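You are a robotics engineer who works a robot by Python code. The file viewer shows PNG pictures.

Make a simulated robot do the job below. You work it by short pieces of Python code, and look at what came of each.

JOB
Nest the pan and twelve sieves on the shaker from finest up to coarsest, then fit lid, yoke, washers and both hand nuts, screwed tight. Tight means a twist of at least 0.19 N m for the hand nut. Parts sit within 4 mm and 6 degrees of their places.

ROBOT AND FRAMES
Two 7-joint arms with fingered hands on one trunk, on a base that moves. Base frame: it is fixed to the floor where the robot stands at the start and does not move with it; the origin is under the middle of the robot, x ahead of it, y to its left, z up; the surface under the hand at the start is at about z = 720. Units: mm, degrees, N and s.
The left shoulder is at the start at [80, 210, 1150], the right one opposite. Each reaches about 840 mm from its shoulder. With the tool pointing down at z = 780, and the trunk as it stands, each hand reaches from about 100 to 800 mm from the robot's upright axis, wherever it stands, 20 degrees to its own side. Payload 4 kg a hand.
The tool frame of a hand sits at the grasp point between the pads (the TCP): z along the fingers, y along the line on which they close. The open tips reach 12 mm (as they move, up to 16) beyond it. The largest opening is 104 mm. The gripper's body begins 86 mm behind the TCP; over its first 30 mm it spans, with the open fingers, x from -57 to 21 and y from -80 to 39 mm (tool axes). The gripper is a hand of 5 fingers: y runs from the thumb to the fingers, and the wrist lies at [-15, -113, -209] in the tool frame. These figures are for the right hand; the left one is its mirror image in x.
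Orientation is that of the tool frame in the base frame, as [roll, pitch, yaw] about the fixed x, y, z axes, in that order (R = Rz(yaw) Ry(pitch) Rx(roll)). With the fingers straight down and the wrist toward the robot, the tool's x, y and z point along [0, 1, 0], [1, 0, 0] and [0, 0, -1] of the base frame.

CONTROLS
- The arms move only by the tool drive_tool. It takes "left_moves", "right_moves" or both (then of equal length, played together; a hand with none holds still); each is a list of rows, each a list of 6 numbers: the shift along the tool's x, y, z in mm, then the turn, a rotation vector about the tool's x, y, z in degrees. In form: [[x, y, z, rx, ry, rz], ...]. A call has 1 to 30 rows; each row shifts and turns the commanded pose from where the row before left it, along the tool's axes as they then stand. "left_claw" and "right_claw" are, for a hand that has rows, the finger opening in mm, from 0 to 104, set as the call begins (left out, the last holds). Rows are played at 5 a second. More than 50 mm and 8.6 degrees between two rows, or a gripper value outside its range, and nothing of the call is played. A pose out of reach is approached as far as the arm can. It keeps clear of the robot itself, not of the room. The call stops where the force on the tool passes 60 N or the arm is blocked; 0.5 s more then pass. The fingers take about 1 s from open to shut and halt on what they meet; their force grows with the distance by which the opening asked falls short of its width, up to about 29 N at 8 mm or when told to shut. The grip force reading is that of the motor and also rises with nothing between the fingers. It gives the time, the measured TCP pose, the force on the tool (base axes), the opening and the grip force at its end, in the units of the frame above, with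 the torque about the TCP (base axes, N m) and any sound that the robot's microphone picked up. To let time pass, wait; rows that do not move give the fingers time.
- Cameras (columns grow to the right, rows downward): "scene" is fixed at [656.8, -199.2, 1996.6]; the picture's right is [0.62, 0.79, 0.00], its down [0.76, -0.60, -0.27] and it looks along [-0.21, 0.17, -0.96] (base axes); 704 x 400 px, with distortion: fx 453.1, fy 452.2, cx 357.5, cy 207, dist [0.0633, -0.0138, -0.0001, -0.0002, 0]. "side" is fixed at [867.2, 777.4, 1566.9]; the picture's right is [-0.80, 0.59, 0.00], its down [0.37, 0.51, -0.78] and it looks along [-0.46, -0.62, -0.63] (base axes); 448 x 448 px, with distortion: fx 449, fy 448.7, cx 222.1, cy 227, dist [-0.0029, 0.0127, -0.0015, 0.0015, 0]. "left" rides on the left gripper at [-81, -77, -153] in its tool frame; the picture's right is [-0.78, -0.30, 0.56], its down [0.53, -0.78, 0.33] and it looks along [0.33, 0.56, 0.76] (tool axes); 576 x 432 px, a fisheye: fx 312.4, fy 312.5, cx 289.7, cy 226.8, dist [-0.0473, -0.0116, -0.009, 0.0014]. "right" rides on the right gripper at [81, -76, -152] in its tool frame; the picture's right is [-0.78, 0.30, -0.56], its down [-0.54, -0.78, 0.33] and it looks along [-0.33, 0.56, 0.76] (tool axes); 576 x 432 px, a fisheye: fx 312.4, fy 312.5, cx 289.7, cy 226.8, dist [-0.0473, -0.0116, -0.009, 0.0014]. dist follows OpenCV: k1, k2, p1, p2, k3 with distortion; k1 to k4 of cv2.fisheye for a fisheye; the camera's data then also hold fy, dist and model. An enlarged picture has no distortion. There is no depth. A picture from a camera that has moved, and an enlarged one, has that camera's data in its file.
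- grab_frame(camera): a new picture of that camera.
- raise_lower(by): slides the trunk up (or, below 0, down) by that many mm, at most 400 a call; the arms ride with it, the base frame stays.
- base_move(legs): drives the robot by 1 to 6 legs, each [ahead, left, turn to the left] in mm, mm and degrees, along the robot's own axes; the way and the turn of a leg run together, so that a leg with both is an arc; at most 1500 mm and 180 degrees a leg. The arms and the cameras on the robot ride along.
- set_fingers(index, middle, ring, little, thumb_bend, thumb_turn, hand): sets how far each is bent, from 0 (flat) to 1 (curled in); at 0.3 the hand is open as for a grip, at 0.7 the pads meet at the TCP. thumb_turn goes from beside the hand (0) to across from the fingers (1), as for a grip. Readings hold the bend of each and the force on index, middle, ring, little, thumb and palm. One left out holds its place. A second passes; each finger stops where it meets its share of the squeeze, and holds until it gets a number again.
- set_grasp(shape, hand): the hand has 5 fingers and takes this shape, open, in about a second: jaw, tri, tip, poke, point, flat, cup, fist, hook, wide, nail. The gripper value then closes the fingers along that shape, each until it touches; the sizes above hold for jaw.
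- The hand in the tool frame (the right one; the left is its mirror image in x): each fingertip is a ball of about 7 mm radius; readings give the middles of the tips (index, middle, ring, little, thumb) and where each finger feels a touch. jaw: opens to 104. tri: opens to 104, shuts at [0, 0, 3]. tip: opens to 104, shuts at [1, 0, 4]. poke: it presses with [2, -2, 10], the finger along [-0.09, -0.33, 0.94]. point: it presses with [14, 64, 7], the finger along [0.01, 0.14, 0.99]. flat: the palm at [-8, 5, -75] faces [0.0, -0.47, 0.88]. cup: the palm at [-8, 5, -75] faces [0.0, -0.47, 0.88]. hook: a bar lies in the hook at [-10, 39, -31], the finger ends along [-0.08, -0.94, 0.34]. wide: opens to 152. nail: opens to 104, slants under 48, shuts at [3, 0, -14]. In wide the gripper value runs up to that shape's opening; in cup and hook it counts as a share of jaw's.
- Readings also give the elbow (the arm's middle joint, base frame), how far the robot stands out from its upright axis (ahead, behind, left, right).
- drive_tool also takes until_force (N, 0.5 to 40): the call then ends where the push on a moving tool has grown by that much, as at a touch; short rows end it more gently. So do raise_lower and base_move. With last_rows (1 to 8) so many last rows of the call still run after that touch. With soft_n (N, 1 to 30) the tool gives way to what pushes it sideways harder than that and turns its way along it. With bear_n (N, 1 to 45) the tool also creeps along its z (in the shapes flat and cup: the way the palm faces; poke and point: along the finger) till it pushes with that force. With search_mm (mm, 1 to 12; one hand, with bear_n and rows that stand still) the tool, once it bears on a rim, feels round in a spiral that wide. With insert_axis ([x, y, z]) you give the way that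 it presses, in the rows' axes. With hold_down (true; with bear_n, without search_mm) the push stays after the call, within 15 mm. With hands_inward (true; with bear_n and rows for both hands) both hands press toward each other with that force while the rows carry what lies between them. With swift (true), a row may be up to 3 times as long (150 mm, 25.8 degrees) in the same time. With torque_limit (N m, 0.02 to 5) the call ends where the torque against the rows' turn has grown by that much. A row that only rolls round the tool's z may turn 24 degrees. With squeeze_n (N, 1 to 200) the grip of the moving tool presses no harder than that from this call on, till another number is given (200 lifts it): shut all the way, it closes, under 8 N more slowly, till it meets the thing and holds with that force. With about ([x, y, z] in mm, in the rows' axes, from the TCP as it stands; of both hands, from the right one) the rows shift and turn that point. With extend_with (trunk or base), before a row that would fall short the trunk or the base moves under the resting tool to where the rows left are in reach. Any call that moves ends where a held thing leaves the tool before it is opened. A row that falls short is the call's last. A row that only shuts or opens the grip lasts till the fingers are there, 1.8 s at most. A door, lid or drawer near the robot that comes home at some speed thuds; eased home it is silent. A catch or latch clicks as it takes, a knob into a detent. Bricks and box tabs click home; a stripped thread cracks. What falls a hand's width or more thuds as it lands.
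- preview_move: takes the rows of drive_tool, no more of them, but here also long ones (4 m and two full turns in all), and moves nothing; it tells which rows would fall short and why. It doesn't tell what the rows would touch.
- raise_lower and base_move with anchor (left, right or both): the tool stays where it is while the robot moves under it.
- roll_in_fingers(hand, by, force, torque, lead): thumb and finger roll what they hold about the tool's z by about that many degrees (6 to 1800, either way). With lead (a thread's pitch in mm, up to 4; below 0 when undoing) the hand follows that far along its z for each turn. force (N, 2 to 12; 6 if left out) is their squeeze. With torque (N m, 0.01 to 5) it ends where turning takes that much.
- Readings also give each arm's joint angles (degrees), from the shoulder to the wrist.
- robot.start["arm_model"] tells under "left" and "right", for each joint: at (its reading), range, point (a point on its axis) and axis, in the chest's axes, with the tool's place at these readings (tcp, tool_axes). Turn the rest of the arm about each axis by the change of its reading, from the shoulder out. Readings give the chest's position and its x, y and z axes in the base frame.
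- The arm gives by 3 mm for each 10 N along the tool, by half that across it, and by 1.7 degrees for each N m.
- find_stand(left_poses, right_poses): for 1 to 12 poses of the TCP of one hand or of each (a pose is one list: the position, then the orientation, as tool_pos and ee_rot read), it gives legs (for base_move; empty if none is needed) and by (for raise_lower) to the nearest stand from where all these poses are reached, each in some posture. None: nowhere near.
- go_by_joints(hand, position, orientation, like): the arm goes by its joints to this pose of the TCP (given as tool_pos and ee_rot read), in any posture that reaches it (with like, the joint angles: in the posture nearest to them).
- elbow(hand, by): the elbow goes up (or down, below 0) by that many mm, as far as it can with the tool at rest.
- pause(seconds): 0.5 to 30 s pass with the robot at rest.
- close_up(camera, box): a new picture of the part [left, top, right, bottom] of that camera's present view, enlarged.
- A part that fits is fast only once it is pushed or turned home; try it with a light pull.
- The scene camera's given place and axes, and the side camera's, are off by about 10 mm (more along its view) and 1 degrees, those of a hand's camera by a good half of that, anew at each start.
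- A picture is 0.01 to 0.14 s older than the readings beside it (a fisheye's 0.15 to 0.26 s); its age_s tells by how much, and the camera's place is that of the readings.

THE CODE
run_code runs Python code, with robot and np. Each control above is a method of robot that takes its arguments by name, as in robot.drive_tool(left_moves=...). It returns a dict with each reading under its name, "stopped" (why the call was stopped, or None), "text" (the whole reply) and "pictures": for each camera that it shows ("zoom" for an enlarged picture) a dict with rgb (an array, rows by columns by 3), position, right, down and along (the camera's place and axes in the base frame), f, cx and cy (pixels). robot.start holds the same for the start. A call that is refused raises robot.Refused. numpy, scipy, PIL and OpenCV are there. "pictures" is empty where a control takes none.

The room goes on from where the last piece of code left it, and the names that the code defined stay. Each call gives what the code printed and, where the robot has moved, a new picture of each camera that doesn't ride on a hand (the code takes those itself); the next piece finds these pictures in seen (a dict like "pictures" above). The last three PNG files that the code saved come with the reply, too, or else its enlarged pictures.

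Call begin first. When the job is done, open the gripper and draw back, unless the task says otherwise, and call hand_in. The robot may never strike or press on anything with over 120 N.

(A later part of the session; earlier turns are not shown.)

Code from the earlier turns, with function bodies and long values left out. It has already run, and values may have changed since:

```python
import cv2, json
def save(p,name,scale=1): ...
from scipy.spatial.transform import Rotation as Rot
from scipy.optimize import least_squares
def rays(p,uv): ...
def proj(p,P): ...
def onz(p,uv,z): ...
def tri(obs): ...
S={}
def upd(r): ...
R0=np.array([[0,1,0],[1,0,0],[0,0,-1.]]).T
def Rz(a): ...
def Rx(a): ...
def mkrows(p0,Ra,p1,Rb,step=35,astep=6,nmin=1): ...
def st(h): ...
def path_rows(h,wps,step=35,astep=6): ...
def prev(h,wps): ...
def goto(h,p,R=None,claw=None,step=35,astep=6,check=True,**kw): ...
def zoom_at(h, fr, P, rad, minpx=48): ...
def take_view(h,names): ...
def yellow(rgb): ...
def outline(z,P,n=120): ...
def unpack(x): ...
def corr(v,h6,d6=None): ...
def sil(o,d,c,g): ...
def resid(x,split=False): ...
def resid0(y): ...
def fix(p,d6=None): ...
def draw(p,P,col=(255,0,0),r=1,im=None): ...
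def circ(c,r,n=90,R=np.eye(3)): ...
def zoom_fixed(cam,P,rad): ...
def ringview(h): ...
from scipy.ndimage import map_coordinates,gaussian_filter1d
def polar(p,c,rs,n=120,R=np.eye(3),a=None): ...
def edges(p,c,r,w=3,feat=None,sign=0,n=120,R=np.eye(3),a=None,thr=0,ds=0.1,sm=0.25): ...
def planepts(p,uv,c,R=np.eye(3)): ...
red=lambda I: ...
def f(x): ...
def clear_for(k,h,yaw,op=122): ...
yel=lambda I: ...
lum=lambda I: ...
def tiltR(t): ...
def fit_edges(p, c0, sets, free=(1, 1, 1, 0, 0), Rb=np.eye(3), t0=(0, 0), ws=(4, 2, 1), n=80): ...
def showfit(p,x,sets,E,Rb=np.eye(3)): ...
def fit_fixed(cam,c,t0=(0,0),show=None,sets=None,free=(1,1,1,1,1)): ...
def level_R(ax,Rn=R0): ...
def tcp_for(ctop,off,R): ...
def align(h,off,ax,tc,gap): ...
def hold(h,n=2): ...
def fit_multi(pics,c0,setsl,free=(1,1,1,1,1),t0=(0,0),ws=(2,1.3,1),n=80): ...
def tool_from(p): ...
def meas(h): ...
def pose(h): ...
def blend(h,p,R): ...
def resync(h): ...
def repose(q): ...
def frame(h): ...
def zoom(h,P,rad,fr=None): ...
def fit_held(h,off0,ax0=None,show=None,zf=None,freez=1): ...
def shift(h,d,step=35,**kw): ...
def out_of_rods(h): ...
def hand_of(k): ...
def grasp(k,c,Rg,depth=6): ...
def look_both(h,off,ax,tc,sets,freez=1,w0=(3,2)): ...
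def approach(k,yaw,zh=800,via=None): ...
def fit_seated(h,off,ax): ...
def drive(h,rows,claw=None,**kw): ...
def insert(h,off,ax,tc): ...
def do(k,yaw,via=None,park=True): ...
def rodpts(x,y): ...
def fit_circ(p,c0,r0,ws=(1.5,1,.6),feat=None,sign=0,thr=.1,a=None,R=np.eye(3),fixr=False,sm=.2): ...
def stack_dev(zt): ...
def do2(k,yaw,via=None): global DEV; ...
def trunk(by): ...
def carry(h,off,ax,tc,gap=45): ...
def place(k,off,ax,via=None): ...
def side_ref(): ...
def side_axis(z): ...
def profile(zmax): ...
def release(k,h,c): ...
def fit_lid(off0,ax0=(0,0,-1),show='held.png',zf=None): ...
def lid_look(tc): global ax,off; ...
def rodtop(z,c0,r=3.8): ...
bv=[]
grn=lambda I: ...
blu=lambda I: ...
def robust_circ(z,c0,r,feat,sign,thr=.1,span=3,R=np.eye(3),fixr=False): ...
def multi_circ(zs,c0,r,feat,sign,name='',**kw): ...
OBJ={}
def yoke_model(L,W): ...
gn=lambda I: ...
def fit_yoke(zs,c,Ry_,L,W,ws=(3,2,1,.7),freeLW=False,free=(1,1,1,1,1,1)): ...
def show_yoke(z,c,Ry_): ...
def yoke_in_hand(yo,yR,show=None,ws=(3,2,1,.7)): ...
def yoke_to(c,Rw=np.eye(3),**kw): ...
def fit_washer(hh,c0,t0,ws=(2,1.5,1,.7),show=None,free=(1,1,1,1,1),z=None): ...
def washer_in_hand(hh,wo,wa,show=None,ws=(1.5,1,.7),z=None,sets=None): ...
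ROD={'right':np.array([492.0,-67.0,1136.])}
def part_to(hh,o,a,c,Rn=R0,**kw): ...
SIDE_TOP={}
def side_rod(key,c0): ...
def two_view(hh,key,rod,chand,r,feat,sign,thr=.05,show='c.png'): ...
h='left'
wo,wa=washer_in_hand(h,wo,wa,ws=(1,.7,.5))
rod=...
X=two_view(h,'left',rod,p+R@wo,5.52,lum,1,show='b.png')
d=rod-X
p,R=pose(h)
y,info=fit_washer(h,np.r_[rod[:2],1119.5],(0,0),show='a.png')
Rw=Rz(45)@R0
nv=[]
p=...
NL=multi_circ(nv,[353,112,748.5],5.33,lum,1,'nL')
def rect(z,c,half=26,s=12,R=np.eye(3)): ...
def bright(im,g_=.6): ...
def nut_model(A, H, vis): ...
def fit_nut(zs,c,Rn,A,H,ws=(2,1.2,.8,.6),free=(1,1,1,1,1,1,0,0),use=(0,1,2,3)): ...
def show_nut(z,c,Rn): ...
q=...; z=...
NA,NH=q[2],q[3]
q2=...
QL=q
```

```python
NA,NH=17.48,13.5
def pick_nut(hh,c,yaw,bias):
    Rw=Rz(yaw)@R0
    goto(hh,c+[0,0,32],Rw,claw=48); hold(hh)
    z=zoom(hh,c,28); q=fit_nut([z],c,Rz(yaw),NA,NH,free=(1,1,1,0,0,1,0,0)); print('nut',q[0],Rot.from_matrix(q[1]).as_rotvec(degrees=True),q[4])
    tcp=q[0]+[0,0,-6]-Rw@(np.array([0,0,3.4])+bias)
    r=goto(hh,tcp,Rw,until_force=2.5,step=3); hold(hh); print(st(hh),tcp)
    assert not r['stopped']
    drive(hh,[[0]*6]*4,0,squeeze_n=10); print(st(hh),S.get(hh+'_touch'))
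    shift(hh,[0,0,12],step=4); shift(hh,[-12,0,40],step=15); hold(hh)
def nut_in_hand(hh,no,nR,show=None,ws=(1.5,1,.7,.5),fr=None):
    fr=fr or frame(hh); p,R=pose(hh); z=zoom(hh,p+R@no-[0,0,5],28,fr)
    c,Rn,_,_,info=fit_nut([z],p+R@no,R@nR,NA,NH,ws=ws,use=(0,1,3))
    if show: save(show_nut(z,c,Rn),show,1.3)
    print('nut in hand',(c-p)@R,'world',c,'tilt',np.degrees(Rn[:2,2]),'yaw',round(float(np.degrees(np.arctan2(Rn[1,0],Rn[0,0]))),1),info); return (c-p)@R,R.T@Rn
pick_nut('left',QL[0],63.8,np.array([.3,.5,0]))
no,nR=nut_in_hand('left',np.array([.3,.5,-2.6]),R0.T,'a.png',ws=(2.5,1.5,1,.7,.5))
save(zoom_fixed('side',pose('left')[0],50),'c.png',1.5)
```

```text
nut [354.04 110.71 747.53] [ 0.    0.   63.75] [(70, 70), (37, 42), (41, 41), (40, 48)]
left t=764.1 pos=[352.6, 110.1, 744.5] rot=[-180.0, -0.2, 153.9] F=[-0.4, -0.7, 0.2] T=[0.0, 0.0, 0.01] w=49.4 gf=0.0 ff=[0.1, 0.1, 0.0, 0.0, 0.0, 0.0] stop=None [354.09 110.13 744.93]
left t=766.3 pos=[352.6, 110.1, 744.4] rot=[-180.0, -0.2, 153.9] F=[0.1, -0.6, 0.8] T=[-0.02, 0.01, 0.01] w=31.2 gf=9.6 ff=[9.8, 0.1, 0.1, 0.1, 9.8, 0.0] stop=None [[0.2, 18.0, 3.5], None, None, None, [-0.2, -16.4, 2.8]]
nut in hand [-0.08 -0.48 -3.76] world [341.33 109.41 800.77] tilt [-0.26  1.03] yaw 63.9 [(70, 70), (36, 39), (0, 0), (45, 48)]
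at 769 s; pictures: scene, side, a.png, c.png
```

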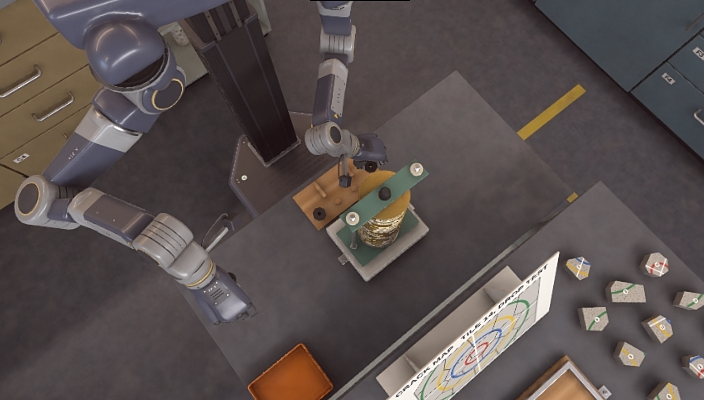

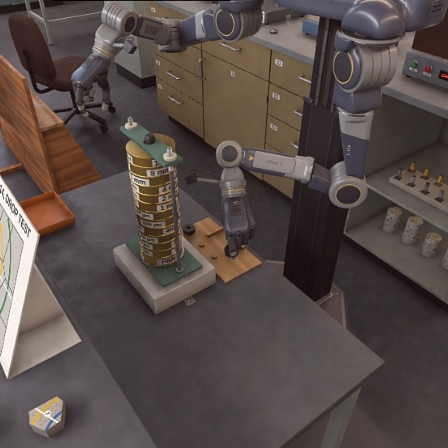

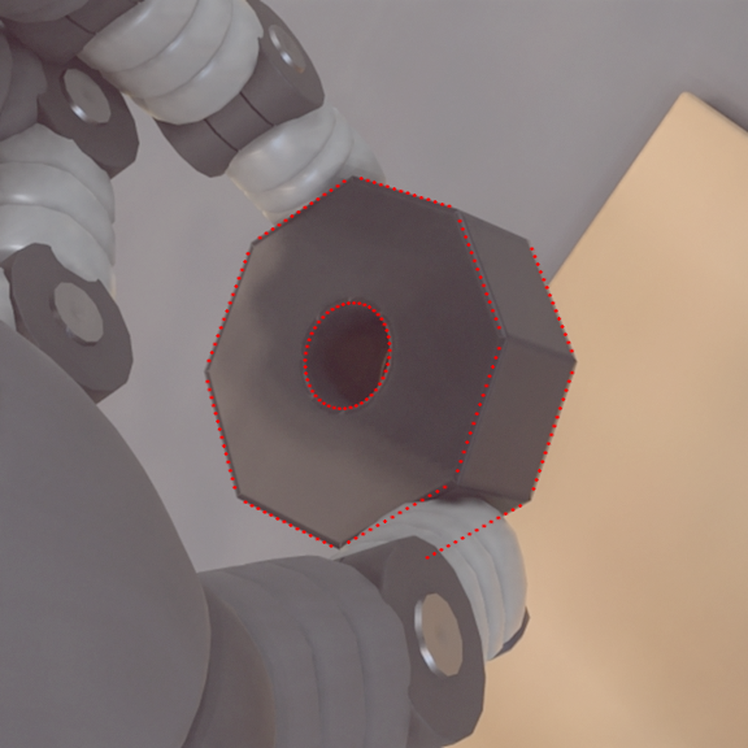

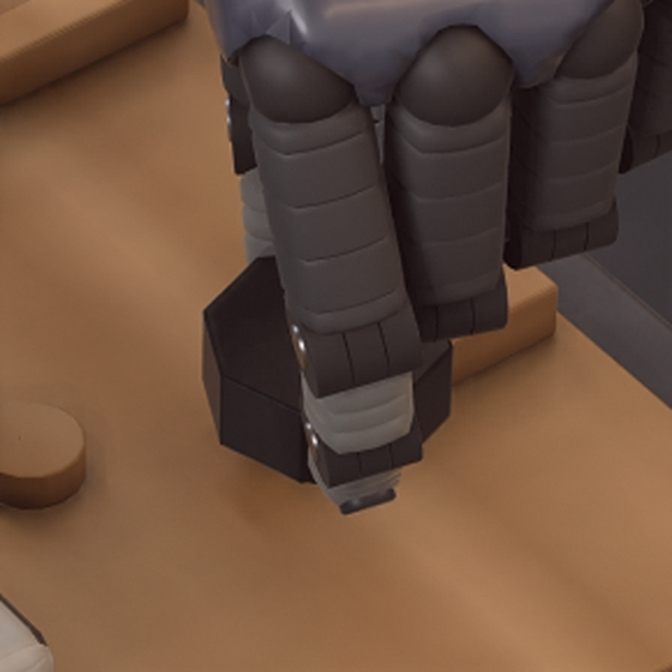

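```python
goto(h,[340,150,830],Rz(45)@R0); goto(h,[380,270,900],R0); goto(h,[470,300,1200],R0)
part_to(h,no,nR[:,2],ROD[h]+[0,0,70]); hold(h); print(st(h),S.get('left joints allow a turn about the tool\'s z of'))
fr=frame(h); no,nR=nut_in_hand(h,no,nR,'a.png',fr=fr)
z=zoom(h,ROD[h],22,fr); q=rodtop(z,ROD[h],4); print('rod',q); save(draw(z,circ(q[0],q[1],24)),'b.png'); rod=q[0]
def nut_two_view(hh,key,rod,show='c.png'):
    p,R=pose(hh); c=p+R@no; Rn=R@nR
    d=SIDE_TOP[key]-rod; z=fix(zoom_fixed('side',c+d-[0,0,10],42)); z['position']=z['position']-d
    best=None
    for dz in(-1.5,0,1.5):
        q=fit_nut([z],c+[0,0,dz],Rn,NA,NH,ws=(2,1.2,.8),free=(1,1,0,0,0,0,0,0))
        if best is None or sum(i[0] for i in q[4])>sum(i[0] for i in best[4]): best=q
    fr=frame(hh); X,e=tri([(z,proj(z,best[0])[0]),(fr,proj(fr,c)[0])]); print('side fit',best[0],best[4],'two views',X,e,'offset from rod',X-rod,'hand only',c-rod)
    save(draw(z,circ(rod,4,24),r=.7,im=show_nut(z,best[0],Rn)),show,1.7); return X
X=nut_two_view(h,'left',rod)
```

```text
left t=778.0 pos=[489.9, 97.2, 1201.2] rot=[178.9, -1.0, 89.9] F=[-1.6, 0.2, 0.7] T=[0.0, 0.01, 0.04] w=29.9 gf=10.4 ff=[9.0, 0.0, 0.0, 0.1, 9.1, 0.0] stop=None [140.0, -30.0]
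nut in hand [ 0.3  -0.38 -2.93] world [ 488.99   96.86 1204.42] tilt [-0.94  0.18] yaw 0.5 [(65, 70), (34, 36), (0, 0), (43, 48)]
rod (array([ 489.56,   96.94, 1136.  ]), np.float64(3.9753938728484934), (53, 56))
side fit [ 488.74   96.01 1204.42] [(14, 56), (25, 54), (27, 56), (37, 48)] two views [ 488.95   96.63 1204.71] [0.13 0.13] offset from rod [-0.61 -0.31 68.71] hand only [-0.58 -0.08 68.42]
at 778 s; pictures: scene, side, a.png, b.png, c.png
```

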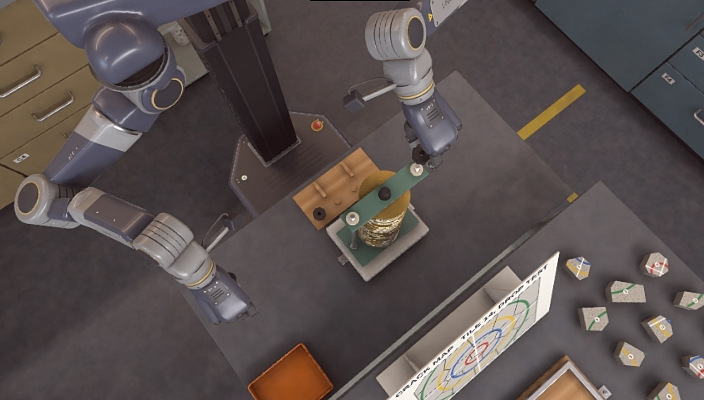

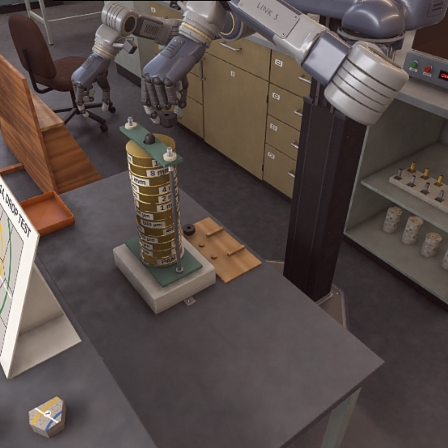

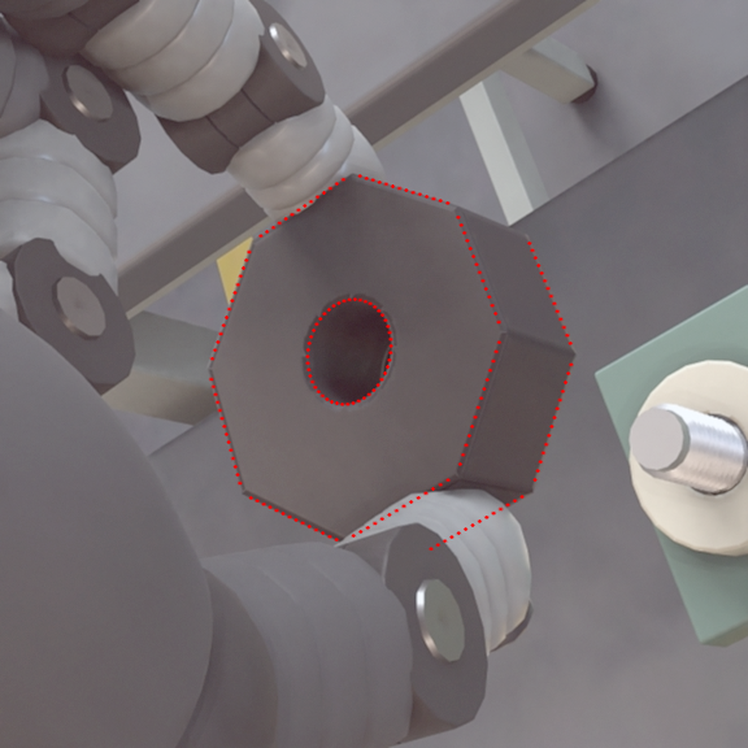

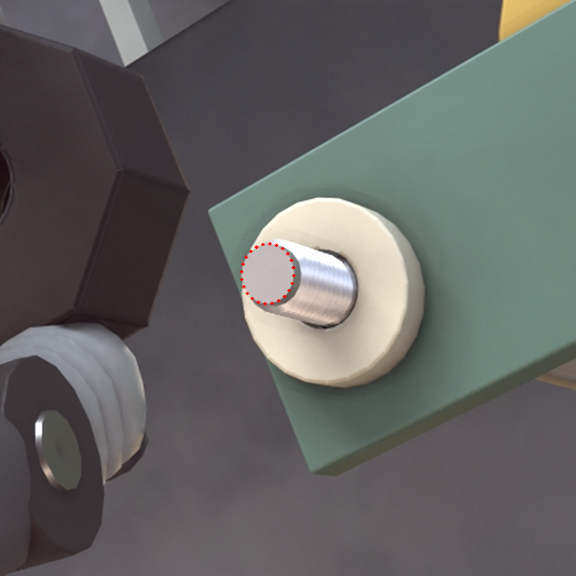

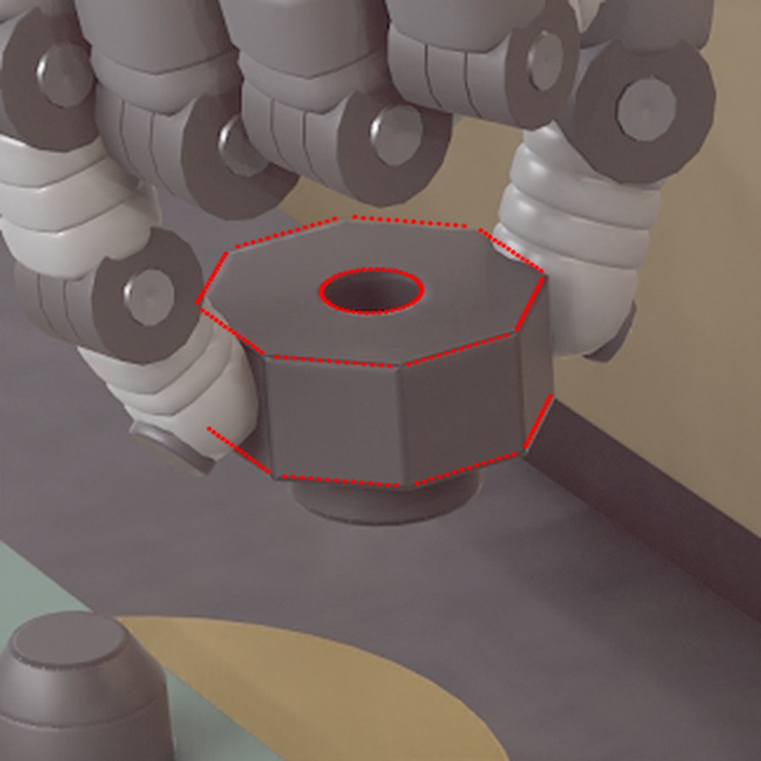

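```python
part_to(h,no,nR[:,2],rod+[0,0,29],step=12); hold(h)
no,nR=nut_in_hand(h,no,nR,'a.png')
X=nut_two_view(h,'left',rod)
```

```text
nut in hand [ 0.11 -0.56 -3.29] world [ 489.9    95.54 1164.67] tilt [0.08 0.12] yaw 0.6 [(66, 70), (30, 36), (0, 0), (45, 48)]
side fit [ 489.56   95.6  1164.67] [(16, 48), (25, 52), (30, 55), (39, 48)] two views [ 489.73   95.58 1164.73] [0.16 0.16] offset from rod [ 0.17 -1.36 28.73] hand only [ 0.34 -1.4  28.67]
at 780 s; pictures: scene, side, a.png, c.png
```

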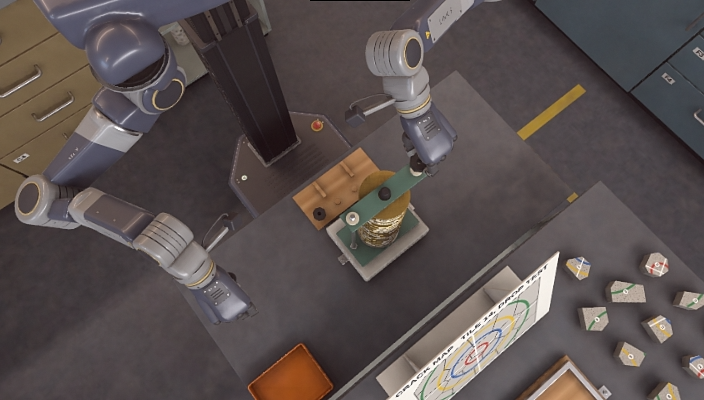

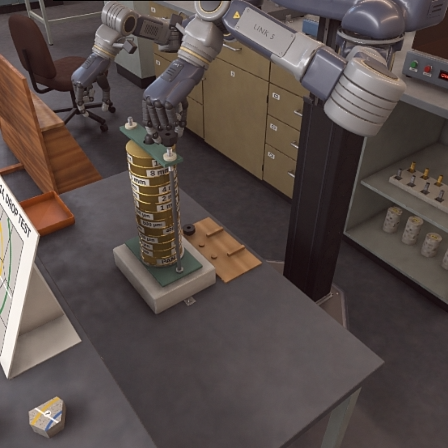

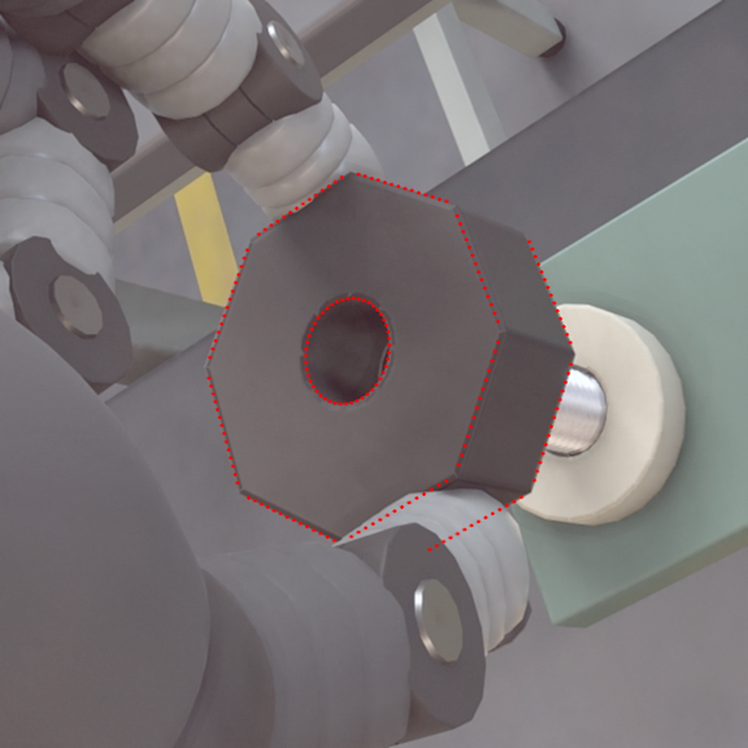

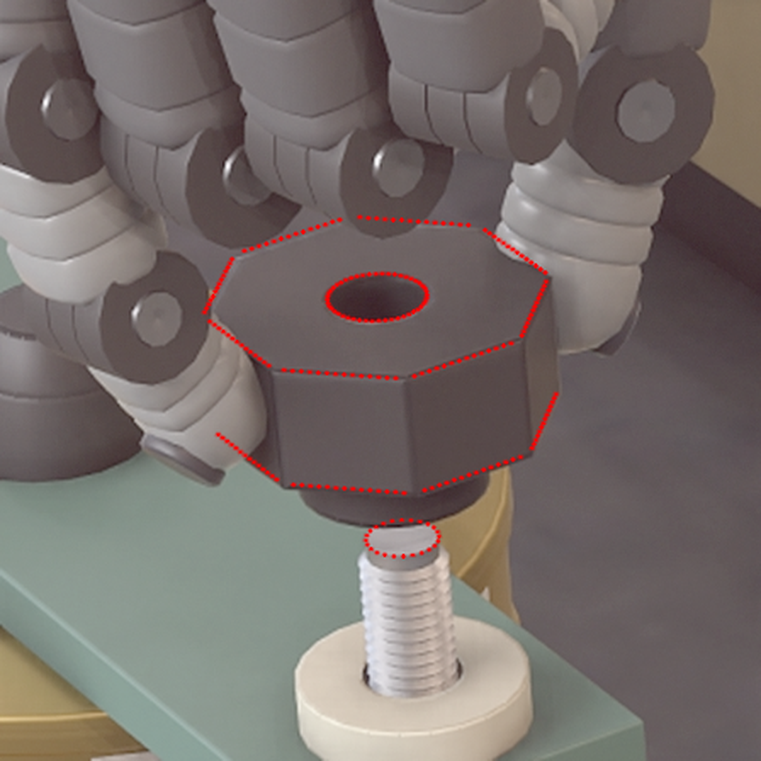

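```python
shift(h,[-.17,1.25,-2]); hold(h); no,nR=nut_in_hand(h,no,nR); X=nut_two_view(h,'left',rod)
d=rod-X
if np.linalg.norm(d[:2])>.3: shift(h,[d[0]*.7,d[1]*.7,0])
r=shift(h,[0,0,-12],step=.6,until_force=3); hold(h); print(st(h),S['left_mean force'])
no,nR=nut_in_hand(h,no,nR,'a.png'); X=nut_two_view(h,'left',rod)
```

```text
nut in hand [ 0.1 -0.6 -3.3] world [ 489.7    97.26 1162.88] tilt [0.11 0.08] yaw 0.6 [(65, 70), (32, 36), (0, 0), (45, 48)]
side fit [ 490.86   99.9  1164.38] [(10, 48), (25, 54), (30, 55), (38, 48)] two views [ 489.58   97.32 1162.87] [0.13 0.13] offset from rod [ 0.02  0.38 26.87] hand only [ 0.13  0.32 26.88]
STOPPED stopped in row 12 (left hand): the force on the tool changed by as much as was asked; the commanded pose now lies on the row's line, as far along as the tool got
left t=785.1 pos=[489.8, 97.3, 1154.3] rot=[-179.9, -1.3, 90.1] F=[-1.2, 0.2, 0.5] T=[-0.02, 0.01, 0.04] w=30.2 gf=10.2 ff=[9.2, 0.1, 0.0, 0.0, 9.2, 0.0] stop=None [-0.22, -0.01, 0.16]
nut in hand [-0.02 -0.61 -3.42] world [ 489.64   96.91 1157.56] tilt [0.33 0.18] yaw 1.0 [(65, 70), (31, 35), (0, 0), (43, 47)]
side fit [ 488.76   94.01 1156.06] [(22, 48), (22, 54), (33, 56), (30, 48)] two views [ 489.91   96.74 1157.59] [0.32 0.32] offset from rod [ 0.35 -0.2  21.59] hand only [ 0.08 -0.03 21.56]
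at 785 s; pictures: scene, side, a.png, c.png
```

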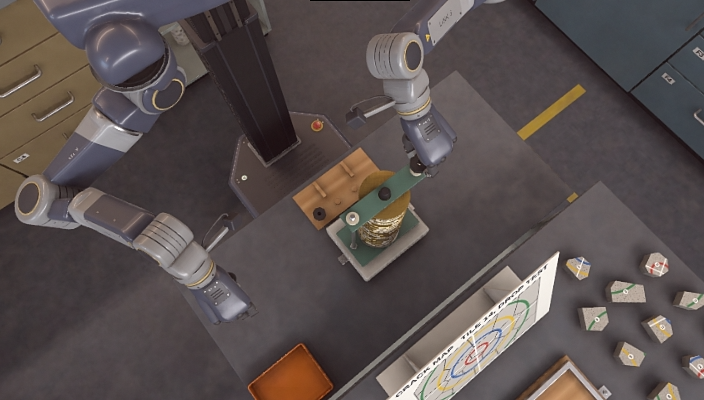

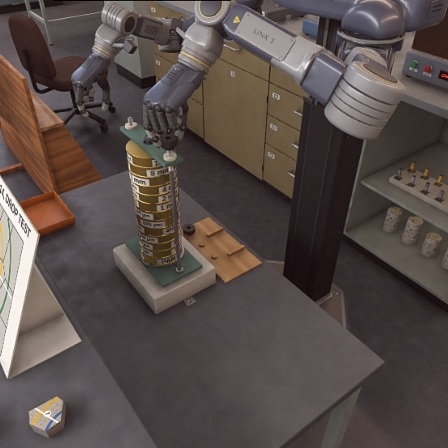

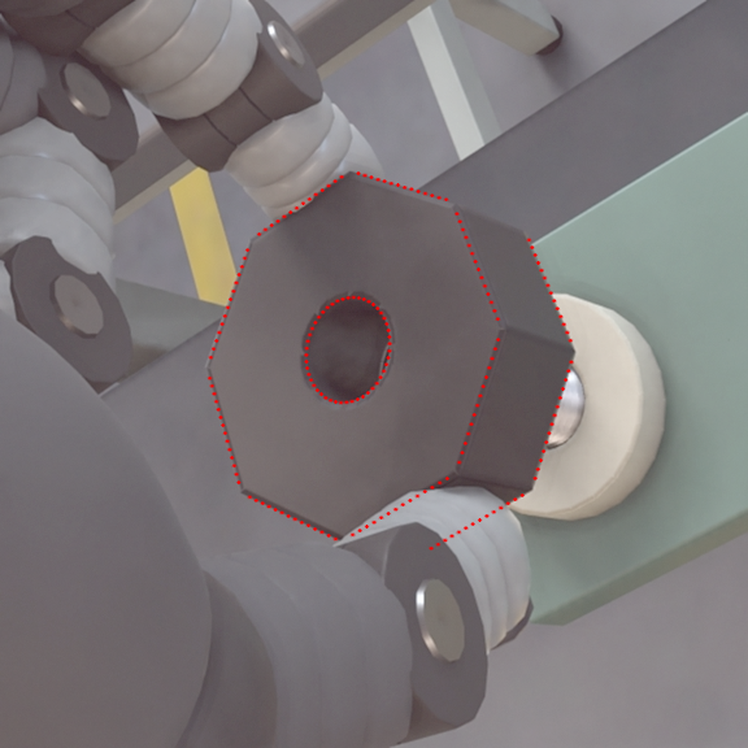

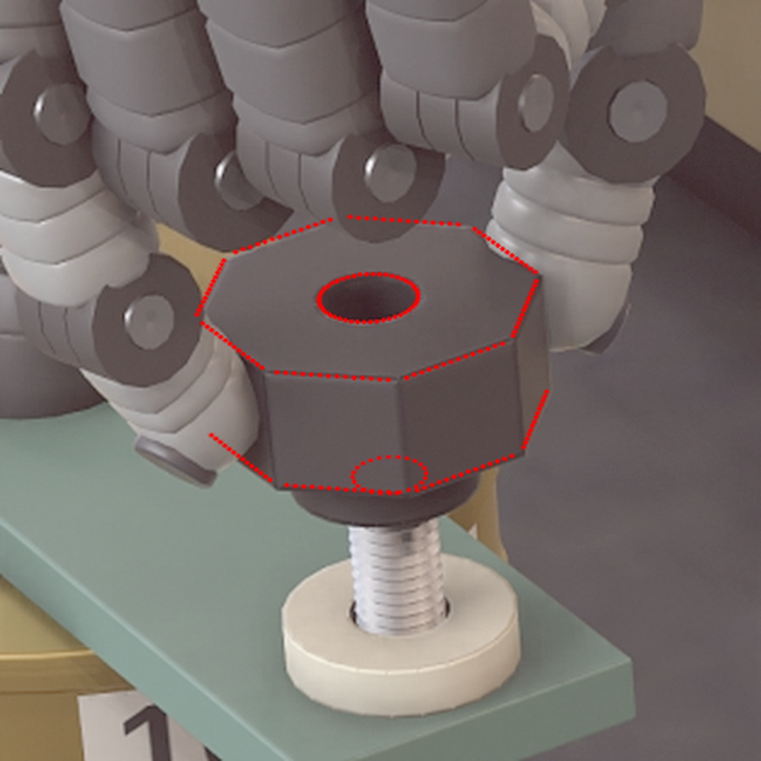

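```python
def turn_rows(hh,deg,o,lead=1.5,step=8):
    # clockwise from above for deg>0, about the upright axis through the tool point o
    p,R=pose(hh); c=p+R@o; n=int(np.ceil(abs(deg)/step)); rows=[]; pp,RR=p,R
    for i in range(1,n+1):
        a_=deg*i/n; Q=Rz(-a_)@R; q=c-Q@o-[0,0,lead*a_/360]
        rows+=mkrows(pp,RR,q,Q,50,8.5); pp,RR=q,Q
    return rows
o=np.array([0,0,3.])
for i in range(3):
    r=drive(h,turn_rows(h,40,o,lead=0,step=5),bear_n=3,torque_limit=.1); hold(h); print(r['stopped'],st(h),S['left_mean force'])
    if r['stopped']: print(r['text'][:300]); break
no,nR=nut_in_hand(h,no,nR,'a.png'); print(S.get('left joints allow a turn about the tool\'s z of'),S['left_joint angles'])
save(zoom_fixed('side',rod+[0,0,5],42),'c.png',1.7)
```

```text
None left t=787.6 pos=[489.6, 96.5, 1144.5] rot=[-179.9, -1.4, 50.1] F=[-0.8, -2.7, -0.1] T=[0.01, 0.03, 0.01] w=28.9 gf=10.0 ff=[10.3, 0.0, 0.0, 0.1, 9.7, 0.0] stop=None [-0.84, -2.36, 0.61]
None left t=790.1 pos=[489.7, 96.7, 1144.1] rot=[179.7, -1.3, 10.1] F=[-1.7, -1.0, 0.5] T=[-0.02, 0.01, 0.02] w=31.2 gf=10.0 ff=[10.6, 0.0, 0.0, 0.0, 9.5, 0.0] stop=None [-2.08, -1.17, 1.5]
None left t=792.5 pos=[489.8, 96.8, 1143.7] rot=[-179.9, -1.3, -29.7] F=[-1.3, 0.1, 1.8] T=[-0.02, 0.02, 0.02] w=31.2 gf=9.7 ff=[10.3, 0.0, 0.0, 0.1, 9.6, 0.1] stop=None [-2.02, 0.15, 1.73]
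nut in hand [ 0.19 -0.37 -4.15] world [ 490.1    97.21 1148.2 ] tilt [ 0.15 -0.27] yaw -119.2 [(54, 70), (33, 35), (0, 0), (41, 48)]
[50.0, -180.0] [24.8, 85.2, -56.1, 64.8, 108.5, -108.8, -70.9]
at 793 s; pictures: scene, side, a.png, c.png
```

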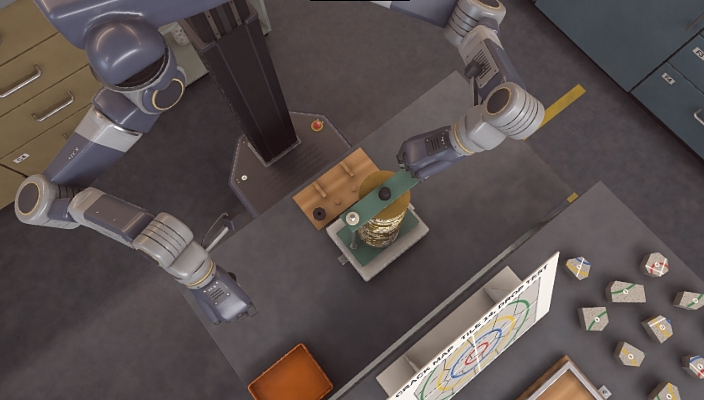

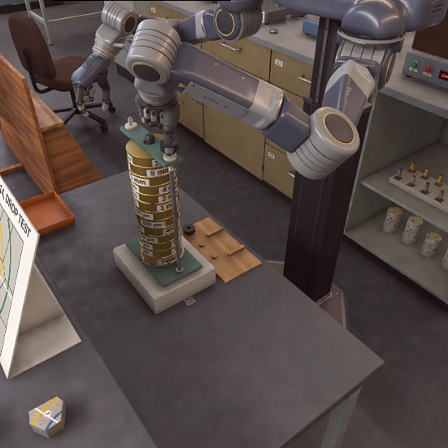

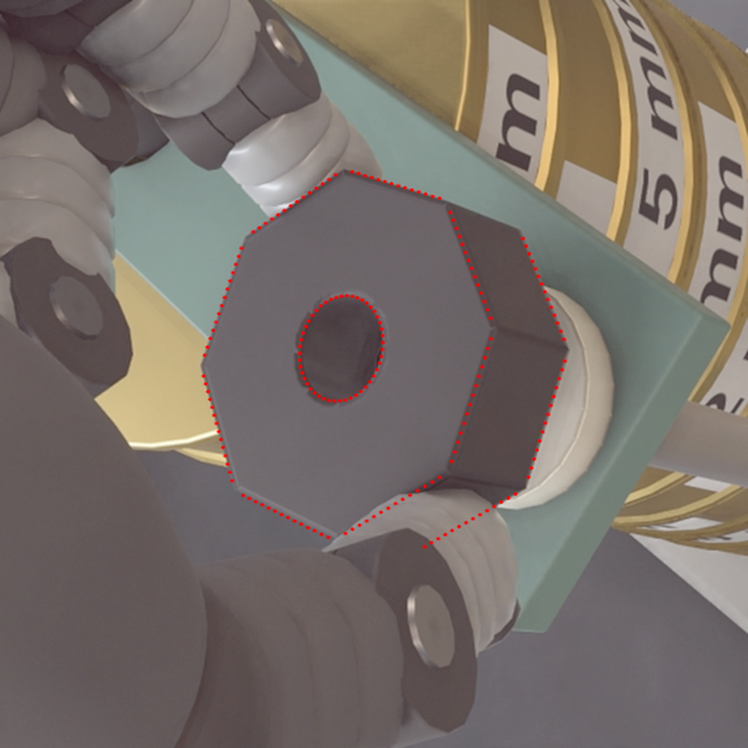

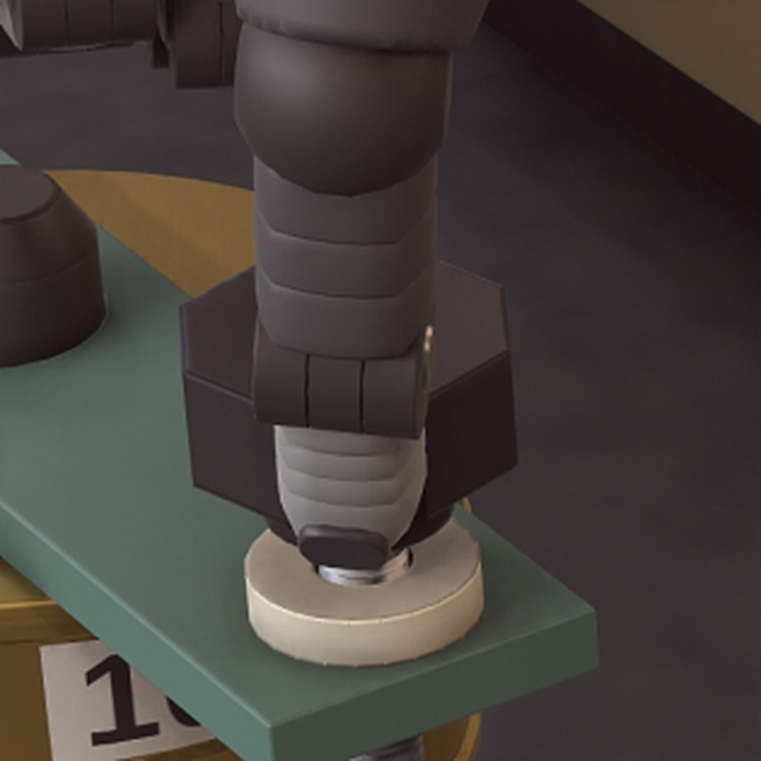

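```python
import inspect
print(st('left'))
print(S.keys())
```

```text
left t=792.5 pos=[489.8, 96.8, 1143.7] rot=[-179.9, -1.3, -29.7] F=[-1.3, 0.1, 1.8] T=[-0.02, 0.02, 0.02] w=31.2 gf=9.7 ff=[10.3, 0.0, 0.0, 0.1, 9.6, 0.1] stop=None
dict_keys(['stopped', 'text', 'time', 'left_tool_pos', 'left_ee_rot', 'left_contact_force', 'left_mean force', 'left_torque', 'left_gripper_width', 'left_grip_force', 'left_shape', 'left_bend', 'left_finger forces', 'left_fingertips', 'left_joint angles', 'left_elbow', 'right_tool_pos', 'right_ee_rot', 'right_contact_force', 'right_mean force', 'right_torque', 'right_gripper_width', 'right_grip_force', 'right_shape', 'right_bend', 'right_finger forces', 'right_fingertips', 'right_joint angles', 'right_elbow', 'trunk travel left (down, up)', 'robot x, y, heading', 'stands out', 'chest position', 'chest axes', "left joints allow a turn about the tool's z of", "right joints allow a turn about the tool's z of", 'left_touch', 'stopped in row 10 (left hand)', 'right_touch', 'stopped in row 10 (right hand)', 'stopped in row 11 (right hand)', 'stopped in row 11 (left hand)', 'right hand out of reach, approached as far as the arm can', 'stopped in row 24 (right hand)', 'stopped in row 12 (left hand)'])
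at 793 s; pictures: none, as the robot has not moved
```

```python
h='left'
no,nR=nut_in_hand(h,no,nR,'a.png')
r=upd(robot.roll_in_fingers(hand=h,by=180,force=6,torque=0.1,lead=1.5)); resync(h)
print(r['text'])
fr=frame(h); save(fr,'b.png',1.3)
z=zoom(h,np.r_[rod[:2],1143],32,fr); save(z,'c.png',1.3)
```

```text
nut in hand [ 0.25 -0.31 -4.07] world [ 490.13   97.14 1148.12] tilt [ 0.15 -0.22] yaw -119.2 [(55, 70), (34, 35), (0, 0), (40, 48)]
time: 807.2
left_tool_pos: [490.9, 97.7, 1141.1]
left_ee_rot: [-179.9, -1.3, -29.7]
left_contact_force: [-0.8, -0.4, 0.1]
left_torque: [0.0, -0.01, -0.02]
left_gripper_width: 40.5
left_grip_force: 0.1
left_shape: tip
left_bend: [0.54, 0.96, 0.97, 0.99, 0.54, 1.0]
left_finger forces: [0.1, 0.0, 0.1, 0.1, 0.0, 0.1]
left_fingertips: [[-0.6, 26.5, 3.9], [7.9, -2.4, -51.4], [25.0, -4.7, -58.9], [37.2, -7.2, -66.7], [-0.3, -26.9, 3.8]]
left_joint angles: [25.0, 85.0, -56.2, 65.0, 108.3, -108.8, -71.0]
left_elbow: [342.5, 350.8, 1208.0]
right_tool_pos: [469.7, -330.1, 1047.8]
right_ee_rot: [-179.7, -0.1, 89.8]
right_contact_force: [0.6, 0.7, -0.1]
right_torque: [0.01, -0.01, -0.01]
right_gripper_width: 39.5
right_grip_force: 0.1
right_shape: tip
right_bend: [0.54, 0.93, 0.95, 0.96, 0.54, 1.0]
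right_finger forces: [0.1, 0.1, 0.0, 0.0, 0.0, 0.0]
right_fingertips: [[0.2, 27.2, 4.4], [-8.9, -4.0, -49.1], [-24.6, -6.7, -55.4], [-35.6, -7.7, -62.1], [0.3, -27.9, 2.8]]
right_joint angles: [78.3, 70.6, -72.6, 111.4, 60.6, -79.3, 25.9]
right_elbow: [117.8, -486.9, 1140.5]
trunk travel left (down, up): [-620.0, 220.0]
robot x, y, heading: [0.0, -1.5, 0.1]
stands out: [613.0, 270.0, 427.0, 563.0]
chest position: [3.4, -0.0, 1245.6]
chest axes: [[1.0, 0.0, -0.0026], [0.0, 1.0, 0.0007], [0.0026, -0.0007, 1.0]]
fingers rolled: 179.0
strokes: 7
at 807 s; pictures: scene, side, a.png, b.png, c.png
```

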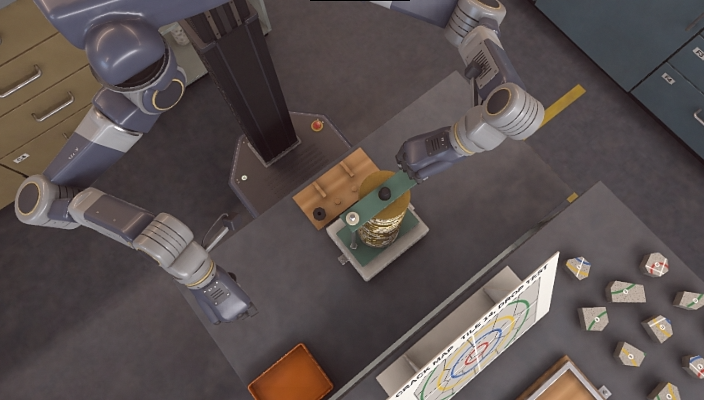

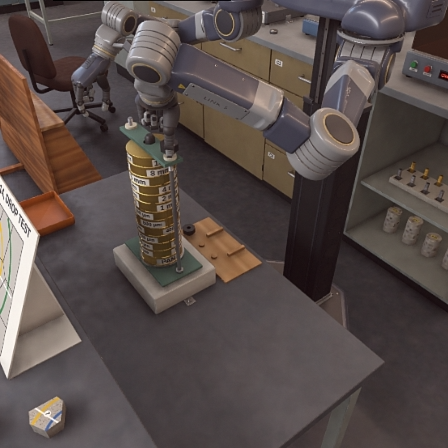

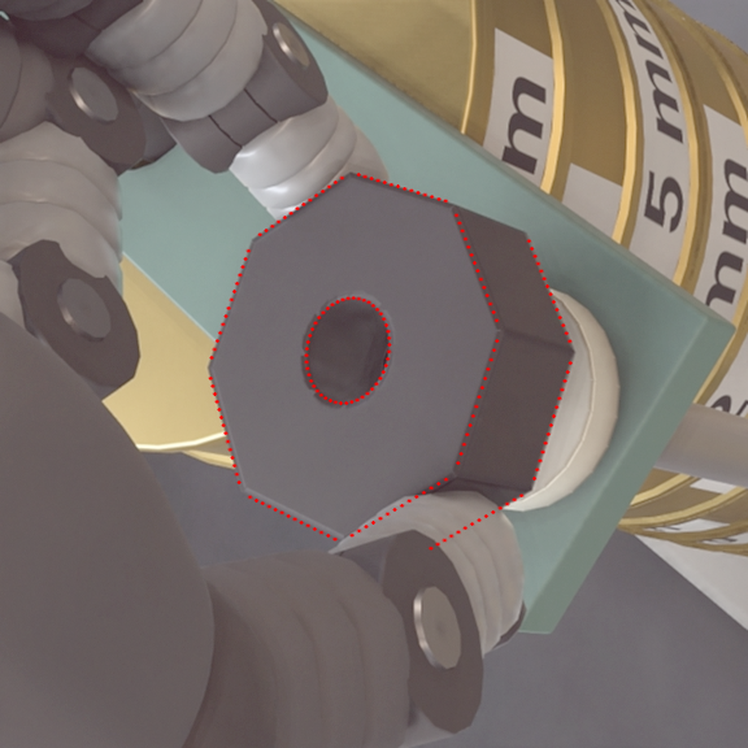

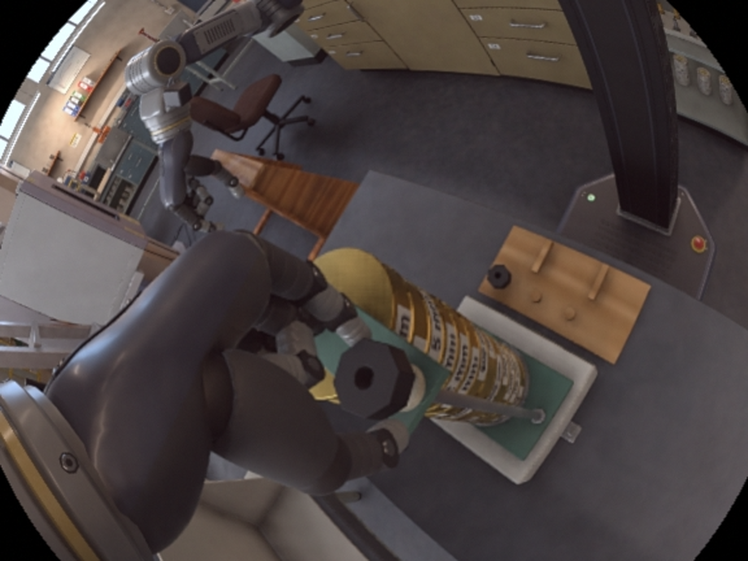

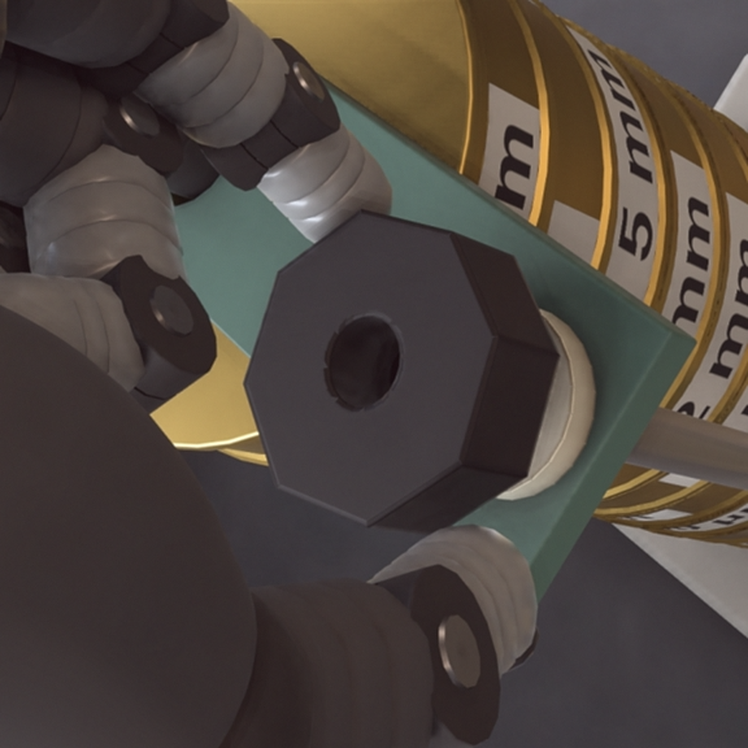

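```python
def nut_meas(hh,c0,yaw=None,show=None,fr=None):
    fr=fr or frame(hh); z=zoom(hh,np.array(c0)-[0,0,6],32,fr); best=None
    for yw in (np.arange(0,45,5.) if yaw is None else [yaw]):
        for dz in (-1.5,0,1.5):
            try: q=fit_nut([z],np.array(c0)+[0,0,dz],Rz(yw),NA,NH,ws=(2,1.2,.7,.5),free=(1,1,1,0,0,1,0,0),use=(0,1,3))
            except Exception as e: continue
            s=sum(i[0] for i in q[4])
            if best is None or s>best[0]: best=(s,q)
    q=best[1]; yw=float(np.degrees(np.arctan2(q[1][1,0],q[1][0,0])))
    print('nut',q[0],'yaw%45',round(yw%45,1),q[4])
    if show: save(show_nut(z,q[0],q[1]),show,1.2)
    return q[0],yw,z
c,yw,z=nut_meas(h,[490.1,97.1,1147.5],show='a.png')
zs=fix(zoom_fixed('side',SIDE_TOP['left']+[0,0,-5],40)); save(zs,'b.png',1.7)
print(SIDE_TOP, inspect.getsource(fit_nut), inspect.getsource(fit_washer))
```

```text
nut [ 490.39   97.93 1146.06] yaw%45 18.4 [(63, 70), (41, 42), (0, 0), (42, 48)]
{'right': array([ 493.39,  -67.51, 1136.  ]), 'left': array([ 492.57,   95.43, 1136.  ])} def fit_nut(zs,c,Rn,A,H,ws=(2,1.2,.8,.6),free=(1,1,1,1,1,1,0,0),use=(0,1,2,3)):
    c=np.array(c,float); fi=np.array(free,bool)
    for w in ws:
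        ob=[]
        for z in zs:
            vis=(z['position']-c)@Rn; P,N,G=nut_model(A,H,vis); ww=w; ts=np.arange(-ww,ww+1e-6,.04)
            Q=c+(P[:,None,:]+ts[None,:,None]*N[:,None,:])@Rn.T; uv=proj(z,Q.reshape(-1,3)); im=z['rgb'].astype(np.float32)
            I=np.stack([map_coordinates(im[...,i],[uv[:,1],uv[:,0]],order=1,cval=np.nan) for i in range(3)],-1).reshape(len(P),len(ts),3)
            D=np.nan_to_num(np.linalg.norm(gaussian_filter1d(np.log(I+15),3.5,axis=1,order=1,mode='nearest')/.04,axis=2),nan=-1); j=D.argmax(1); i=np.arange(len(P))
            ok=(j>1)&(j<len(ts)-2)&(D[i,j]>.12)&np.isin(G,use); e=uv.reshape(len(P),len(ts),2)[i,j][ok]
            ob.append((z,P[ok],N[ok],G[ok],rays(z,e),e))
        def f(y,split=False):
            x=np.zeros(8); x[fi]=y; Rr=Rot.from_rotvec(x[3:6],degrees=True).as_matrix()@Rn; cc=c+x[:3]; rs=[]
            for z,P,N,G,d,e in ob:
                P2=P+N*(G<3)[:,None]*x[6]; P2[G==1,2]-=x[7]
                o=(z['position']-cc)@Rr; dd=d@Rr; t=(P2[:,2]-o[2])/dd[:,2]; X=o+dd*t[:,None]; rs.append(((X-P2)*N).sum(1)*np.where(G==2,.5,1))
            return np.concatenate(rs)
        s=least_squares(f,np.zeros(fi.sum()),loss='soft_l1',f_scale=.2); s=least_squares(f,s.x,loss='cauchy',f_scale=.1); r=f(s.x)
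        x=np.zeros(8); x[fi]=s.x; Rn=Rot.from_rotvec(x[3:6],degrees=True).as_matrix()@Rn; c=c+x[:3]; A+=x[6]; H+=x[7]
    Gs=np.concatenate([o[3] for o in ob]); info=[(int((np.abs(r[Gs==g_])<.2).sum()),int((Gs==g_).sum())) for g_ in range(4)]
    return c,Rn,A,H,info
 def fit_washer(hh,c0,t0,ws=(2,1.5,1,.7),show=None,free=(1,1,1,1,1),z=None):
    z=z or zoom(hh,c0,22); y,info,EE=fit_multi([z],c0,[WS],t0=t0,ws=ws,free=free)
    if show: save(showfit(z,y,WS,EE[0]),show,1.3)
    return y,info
at 807 s; pictures: a.png, b.png
```

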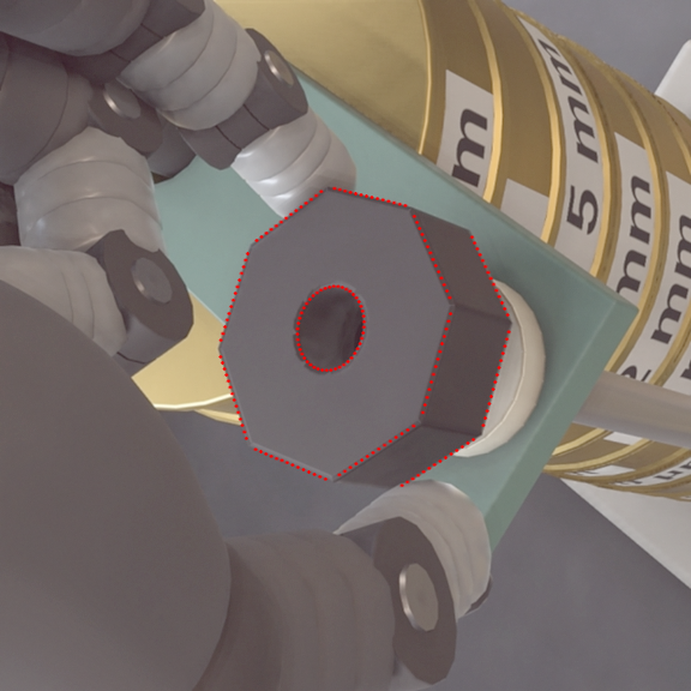

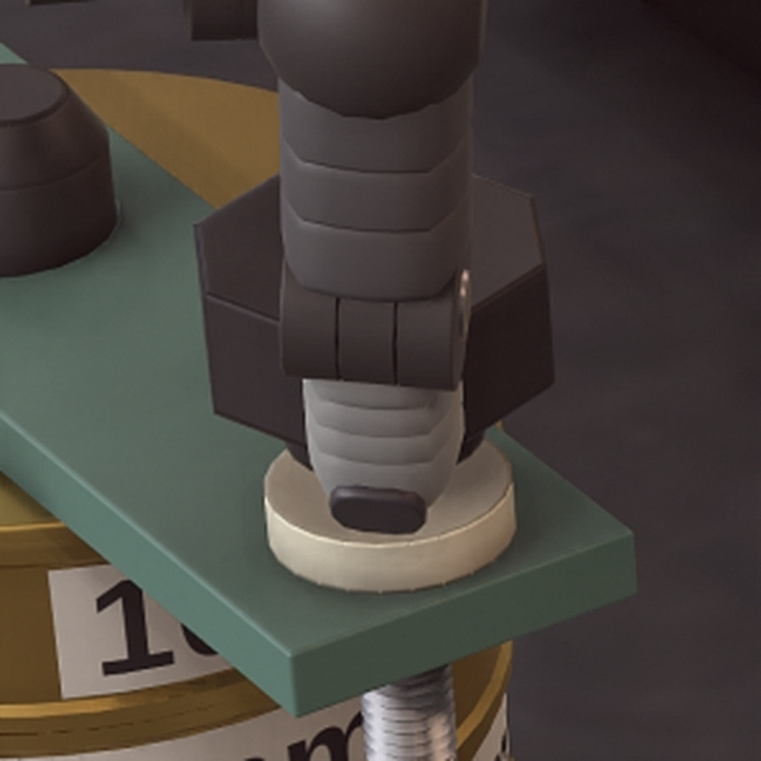

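```python
drive(h,[[0]*6]*3,48)
r=shift(h,[0,0,60],step=10,until_force=4); print(st(h))
hold(h)
zs=fix(zoom_fixed('side',SIDE_TOP['left']+[0,0,-5],36)); save(zs,'b.png',1.9)
cL,ywL,z=nut_meas(h,[490.1,97.1,1146.5],show='a.png')
```

```text
left t=811.0 pos=[490.6, 98.0, 1202.6] rot=[-179.9, -1.3, -29.7] F=[-0.6, -0.3, 0.5] T=[-0.01, -0.02, -0.02] w=46.5 gf=0.1 ff=[0.0, 0.0, 0.0, 0.1, 0.0, 0.0] stop=None
nut [ 489.72   97.47 1146.6 ] yaw%45 18.5 [(66, 70), (42, 42), (0, 0), (45, 48)]
at 811 s; pictures: scene, side, b.png, a.png
```

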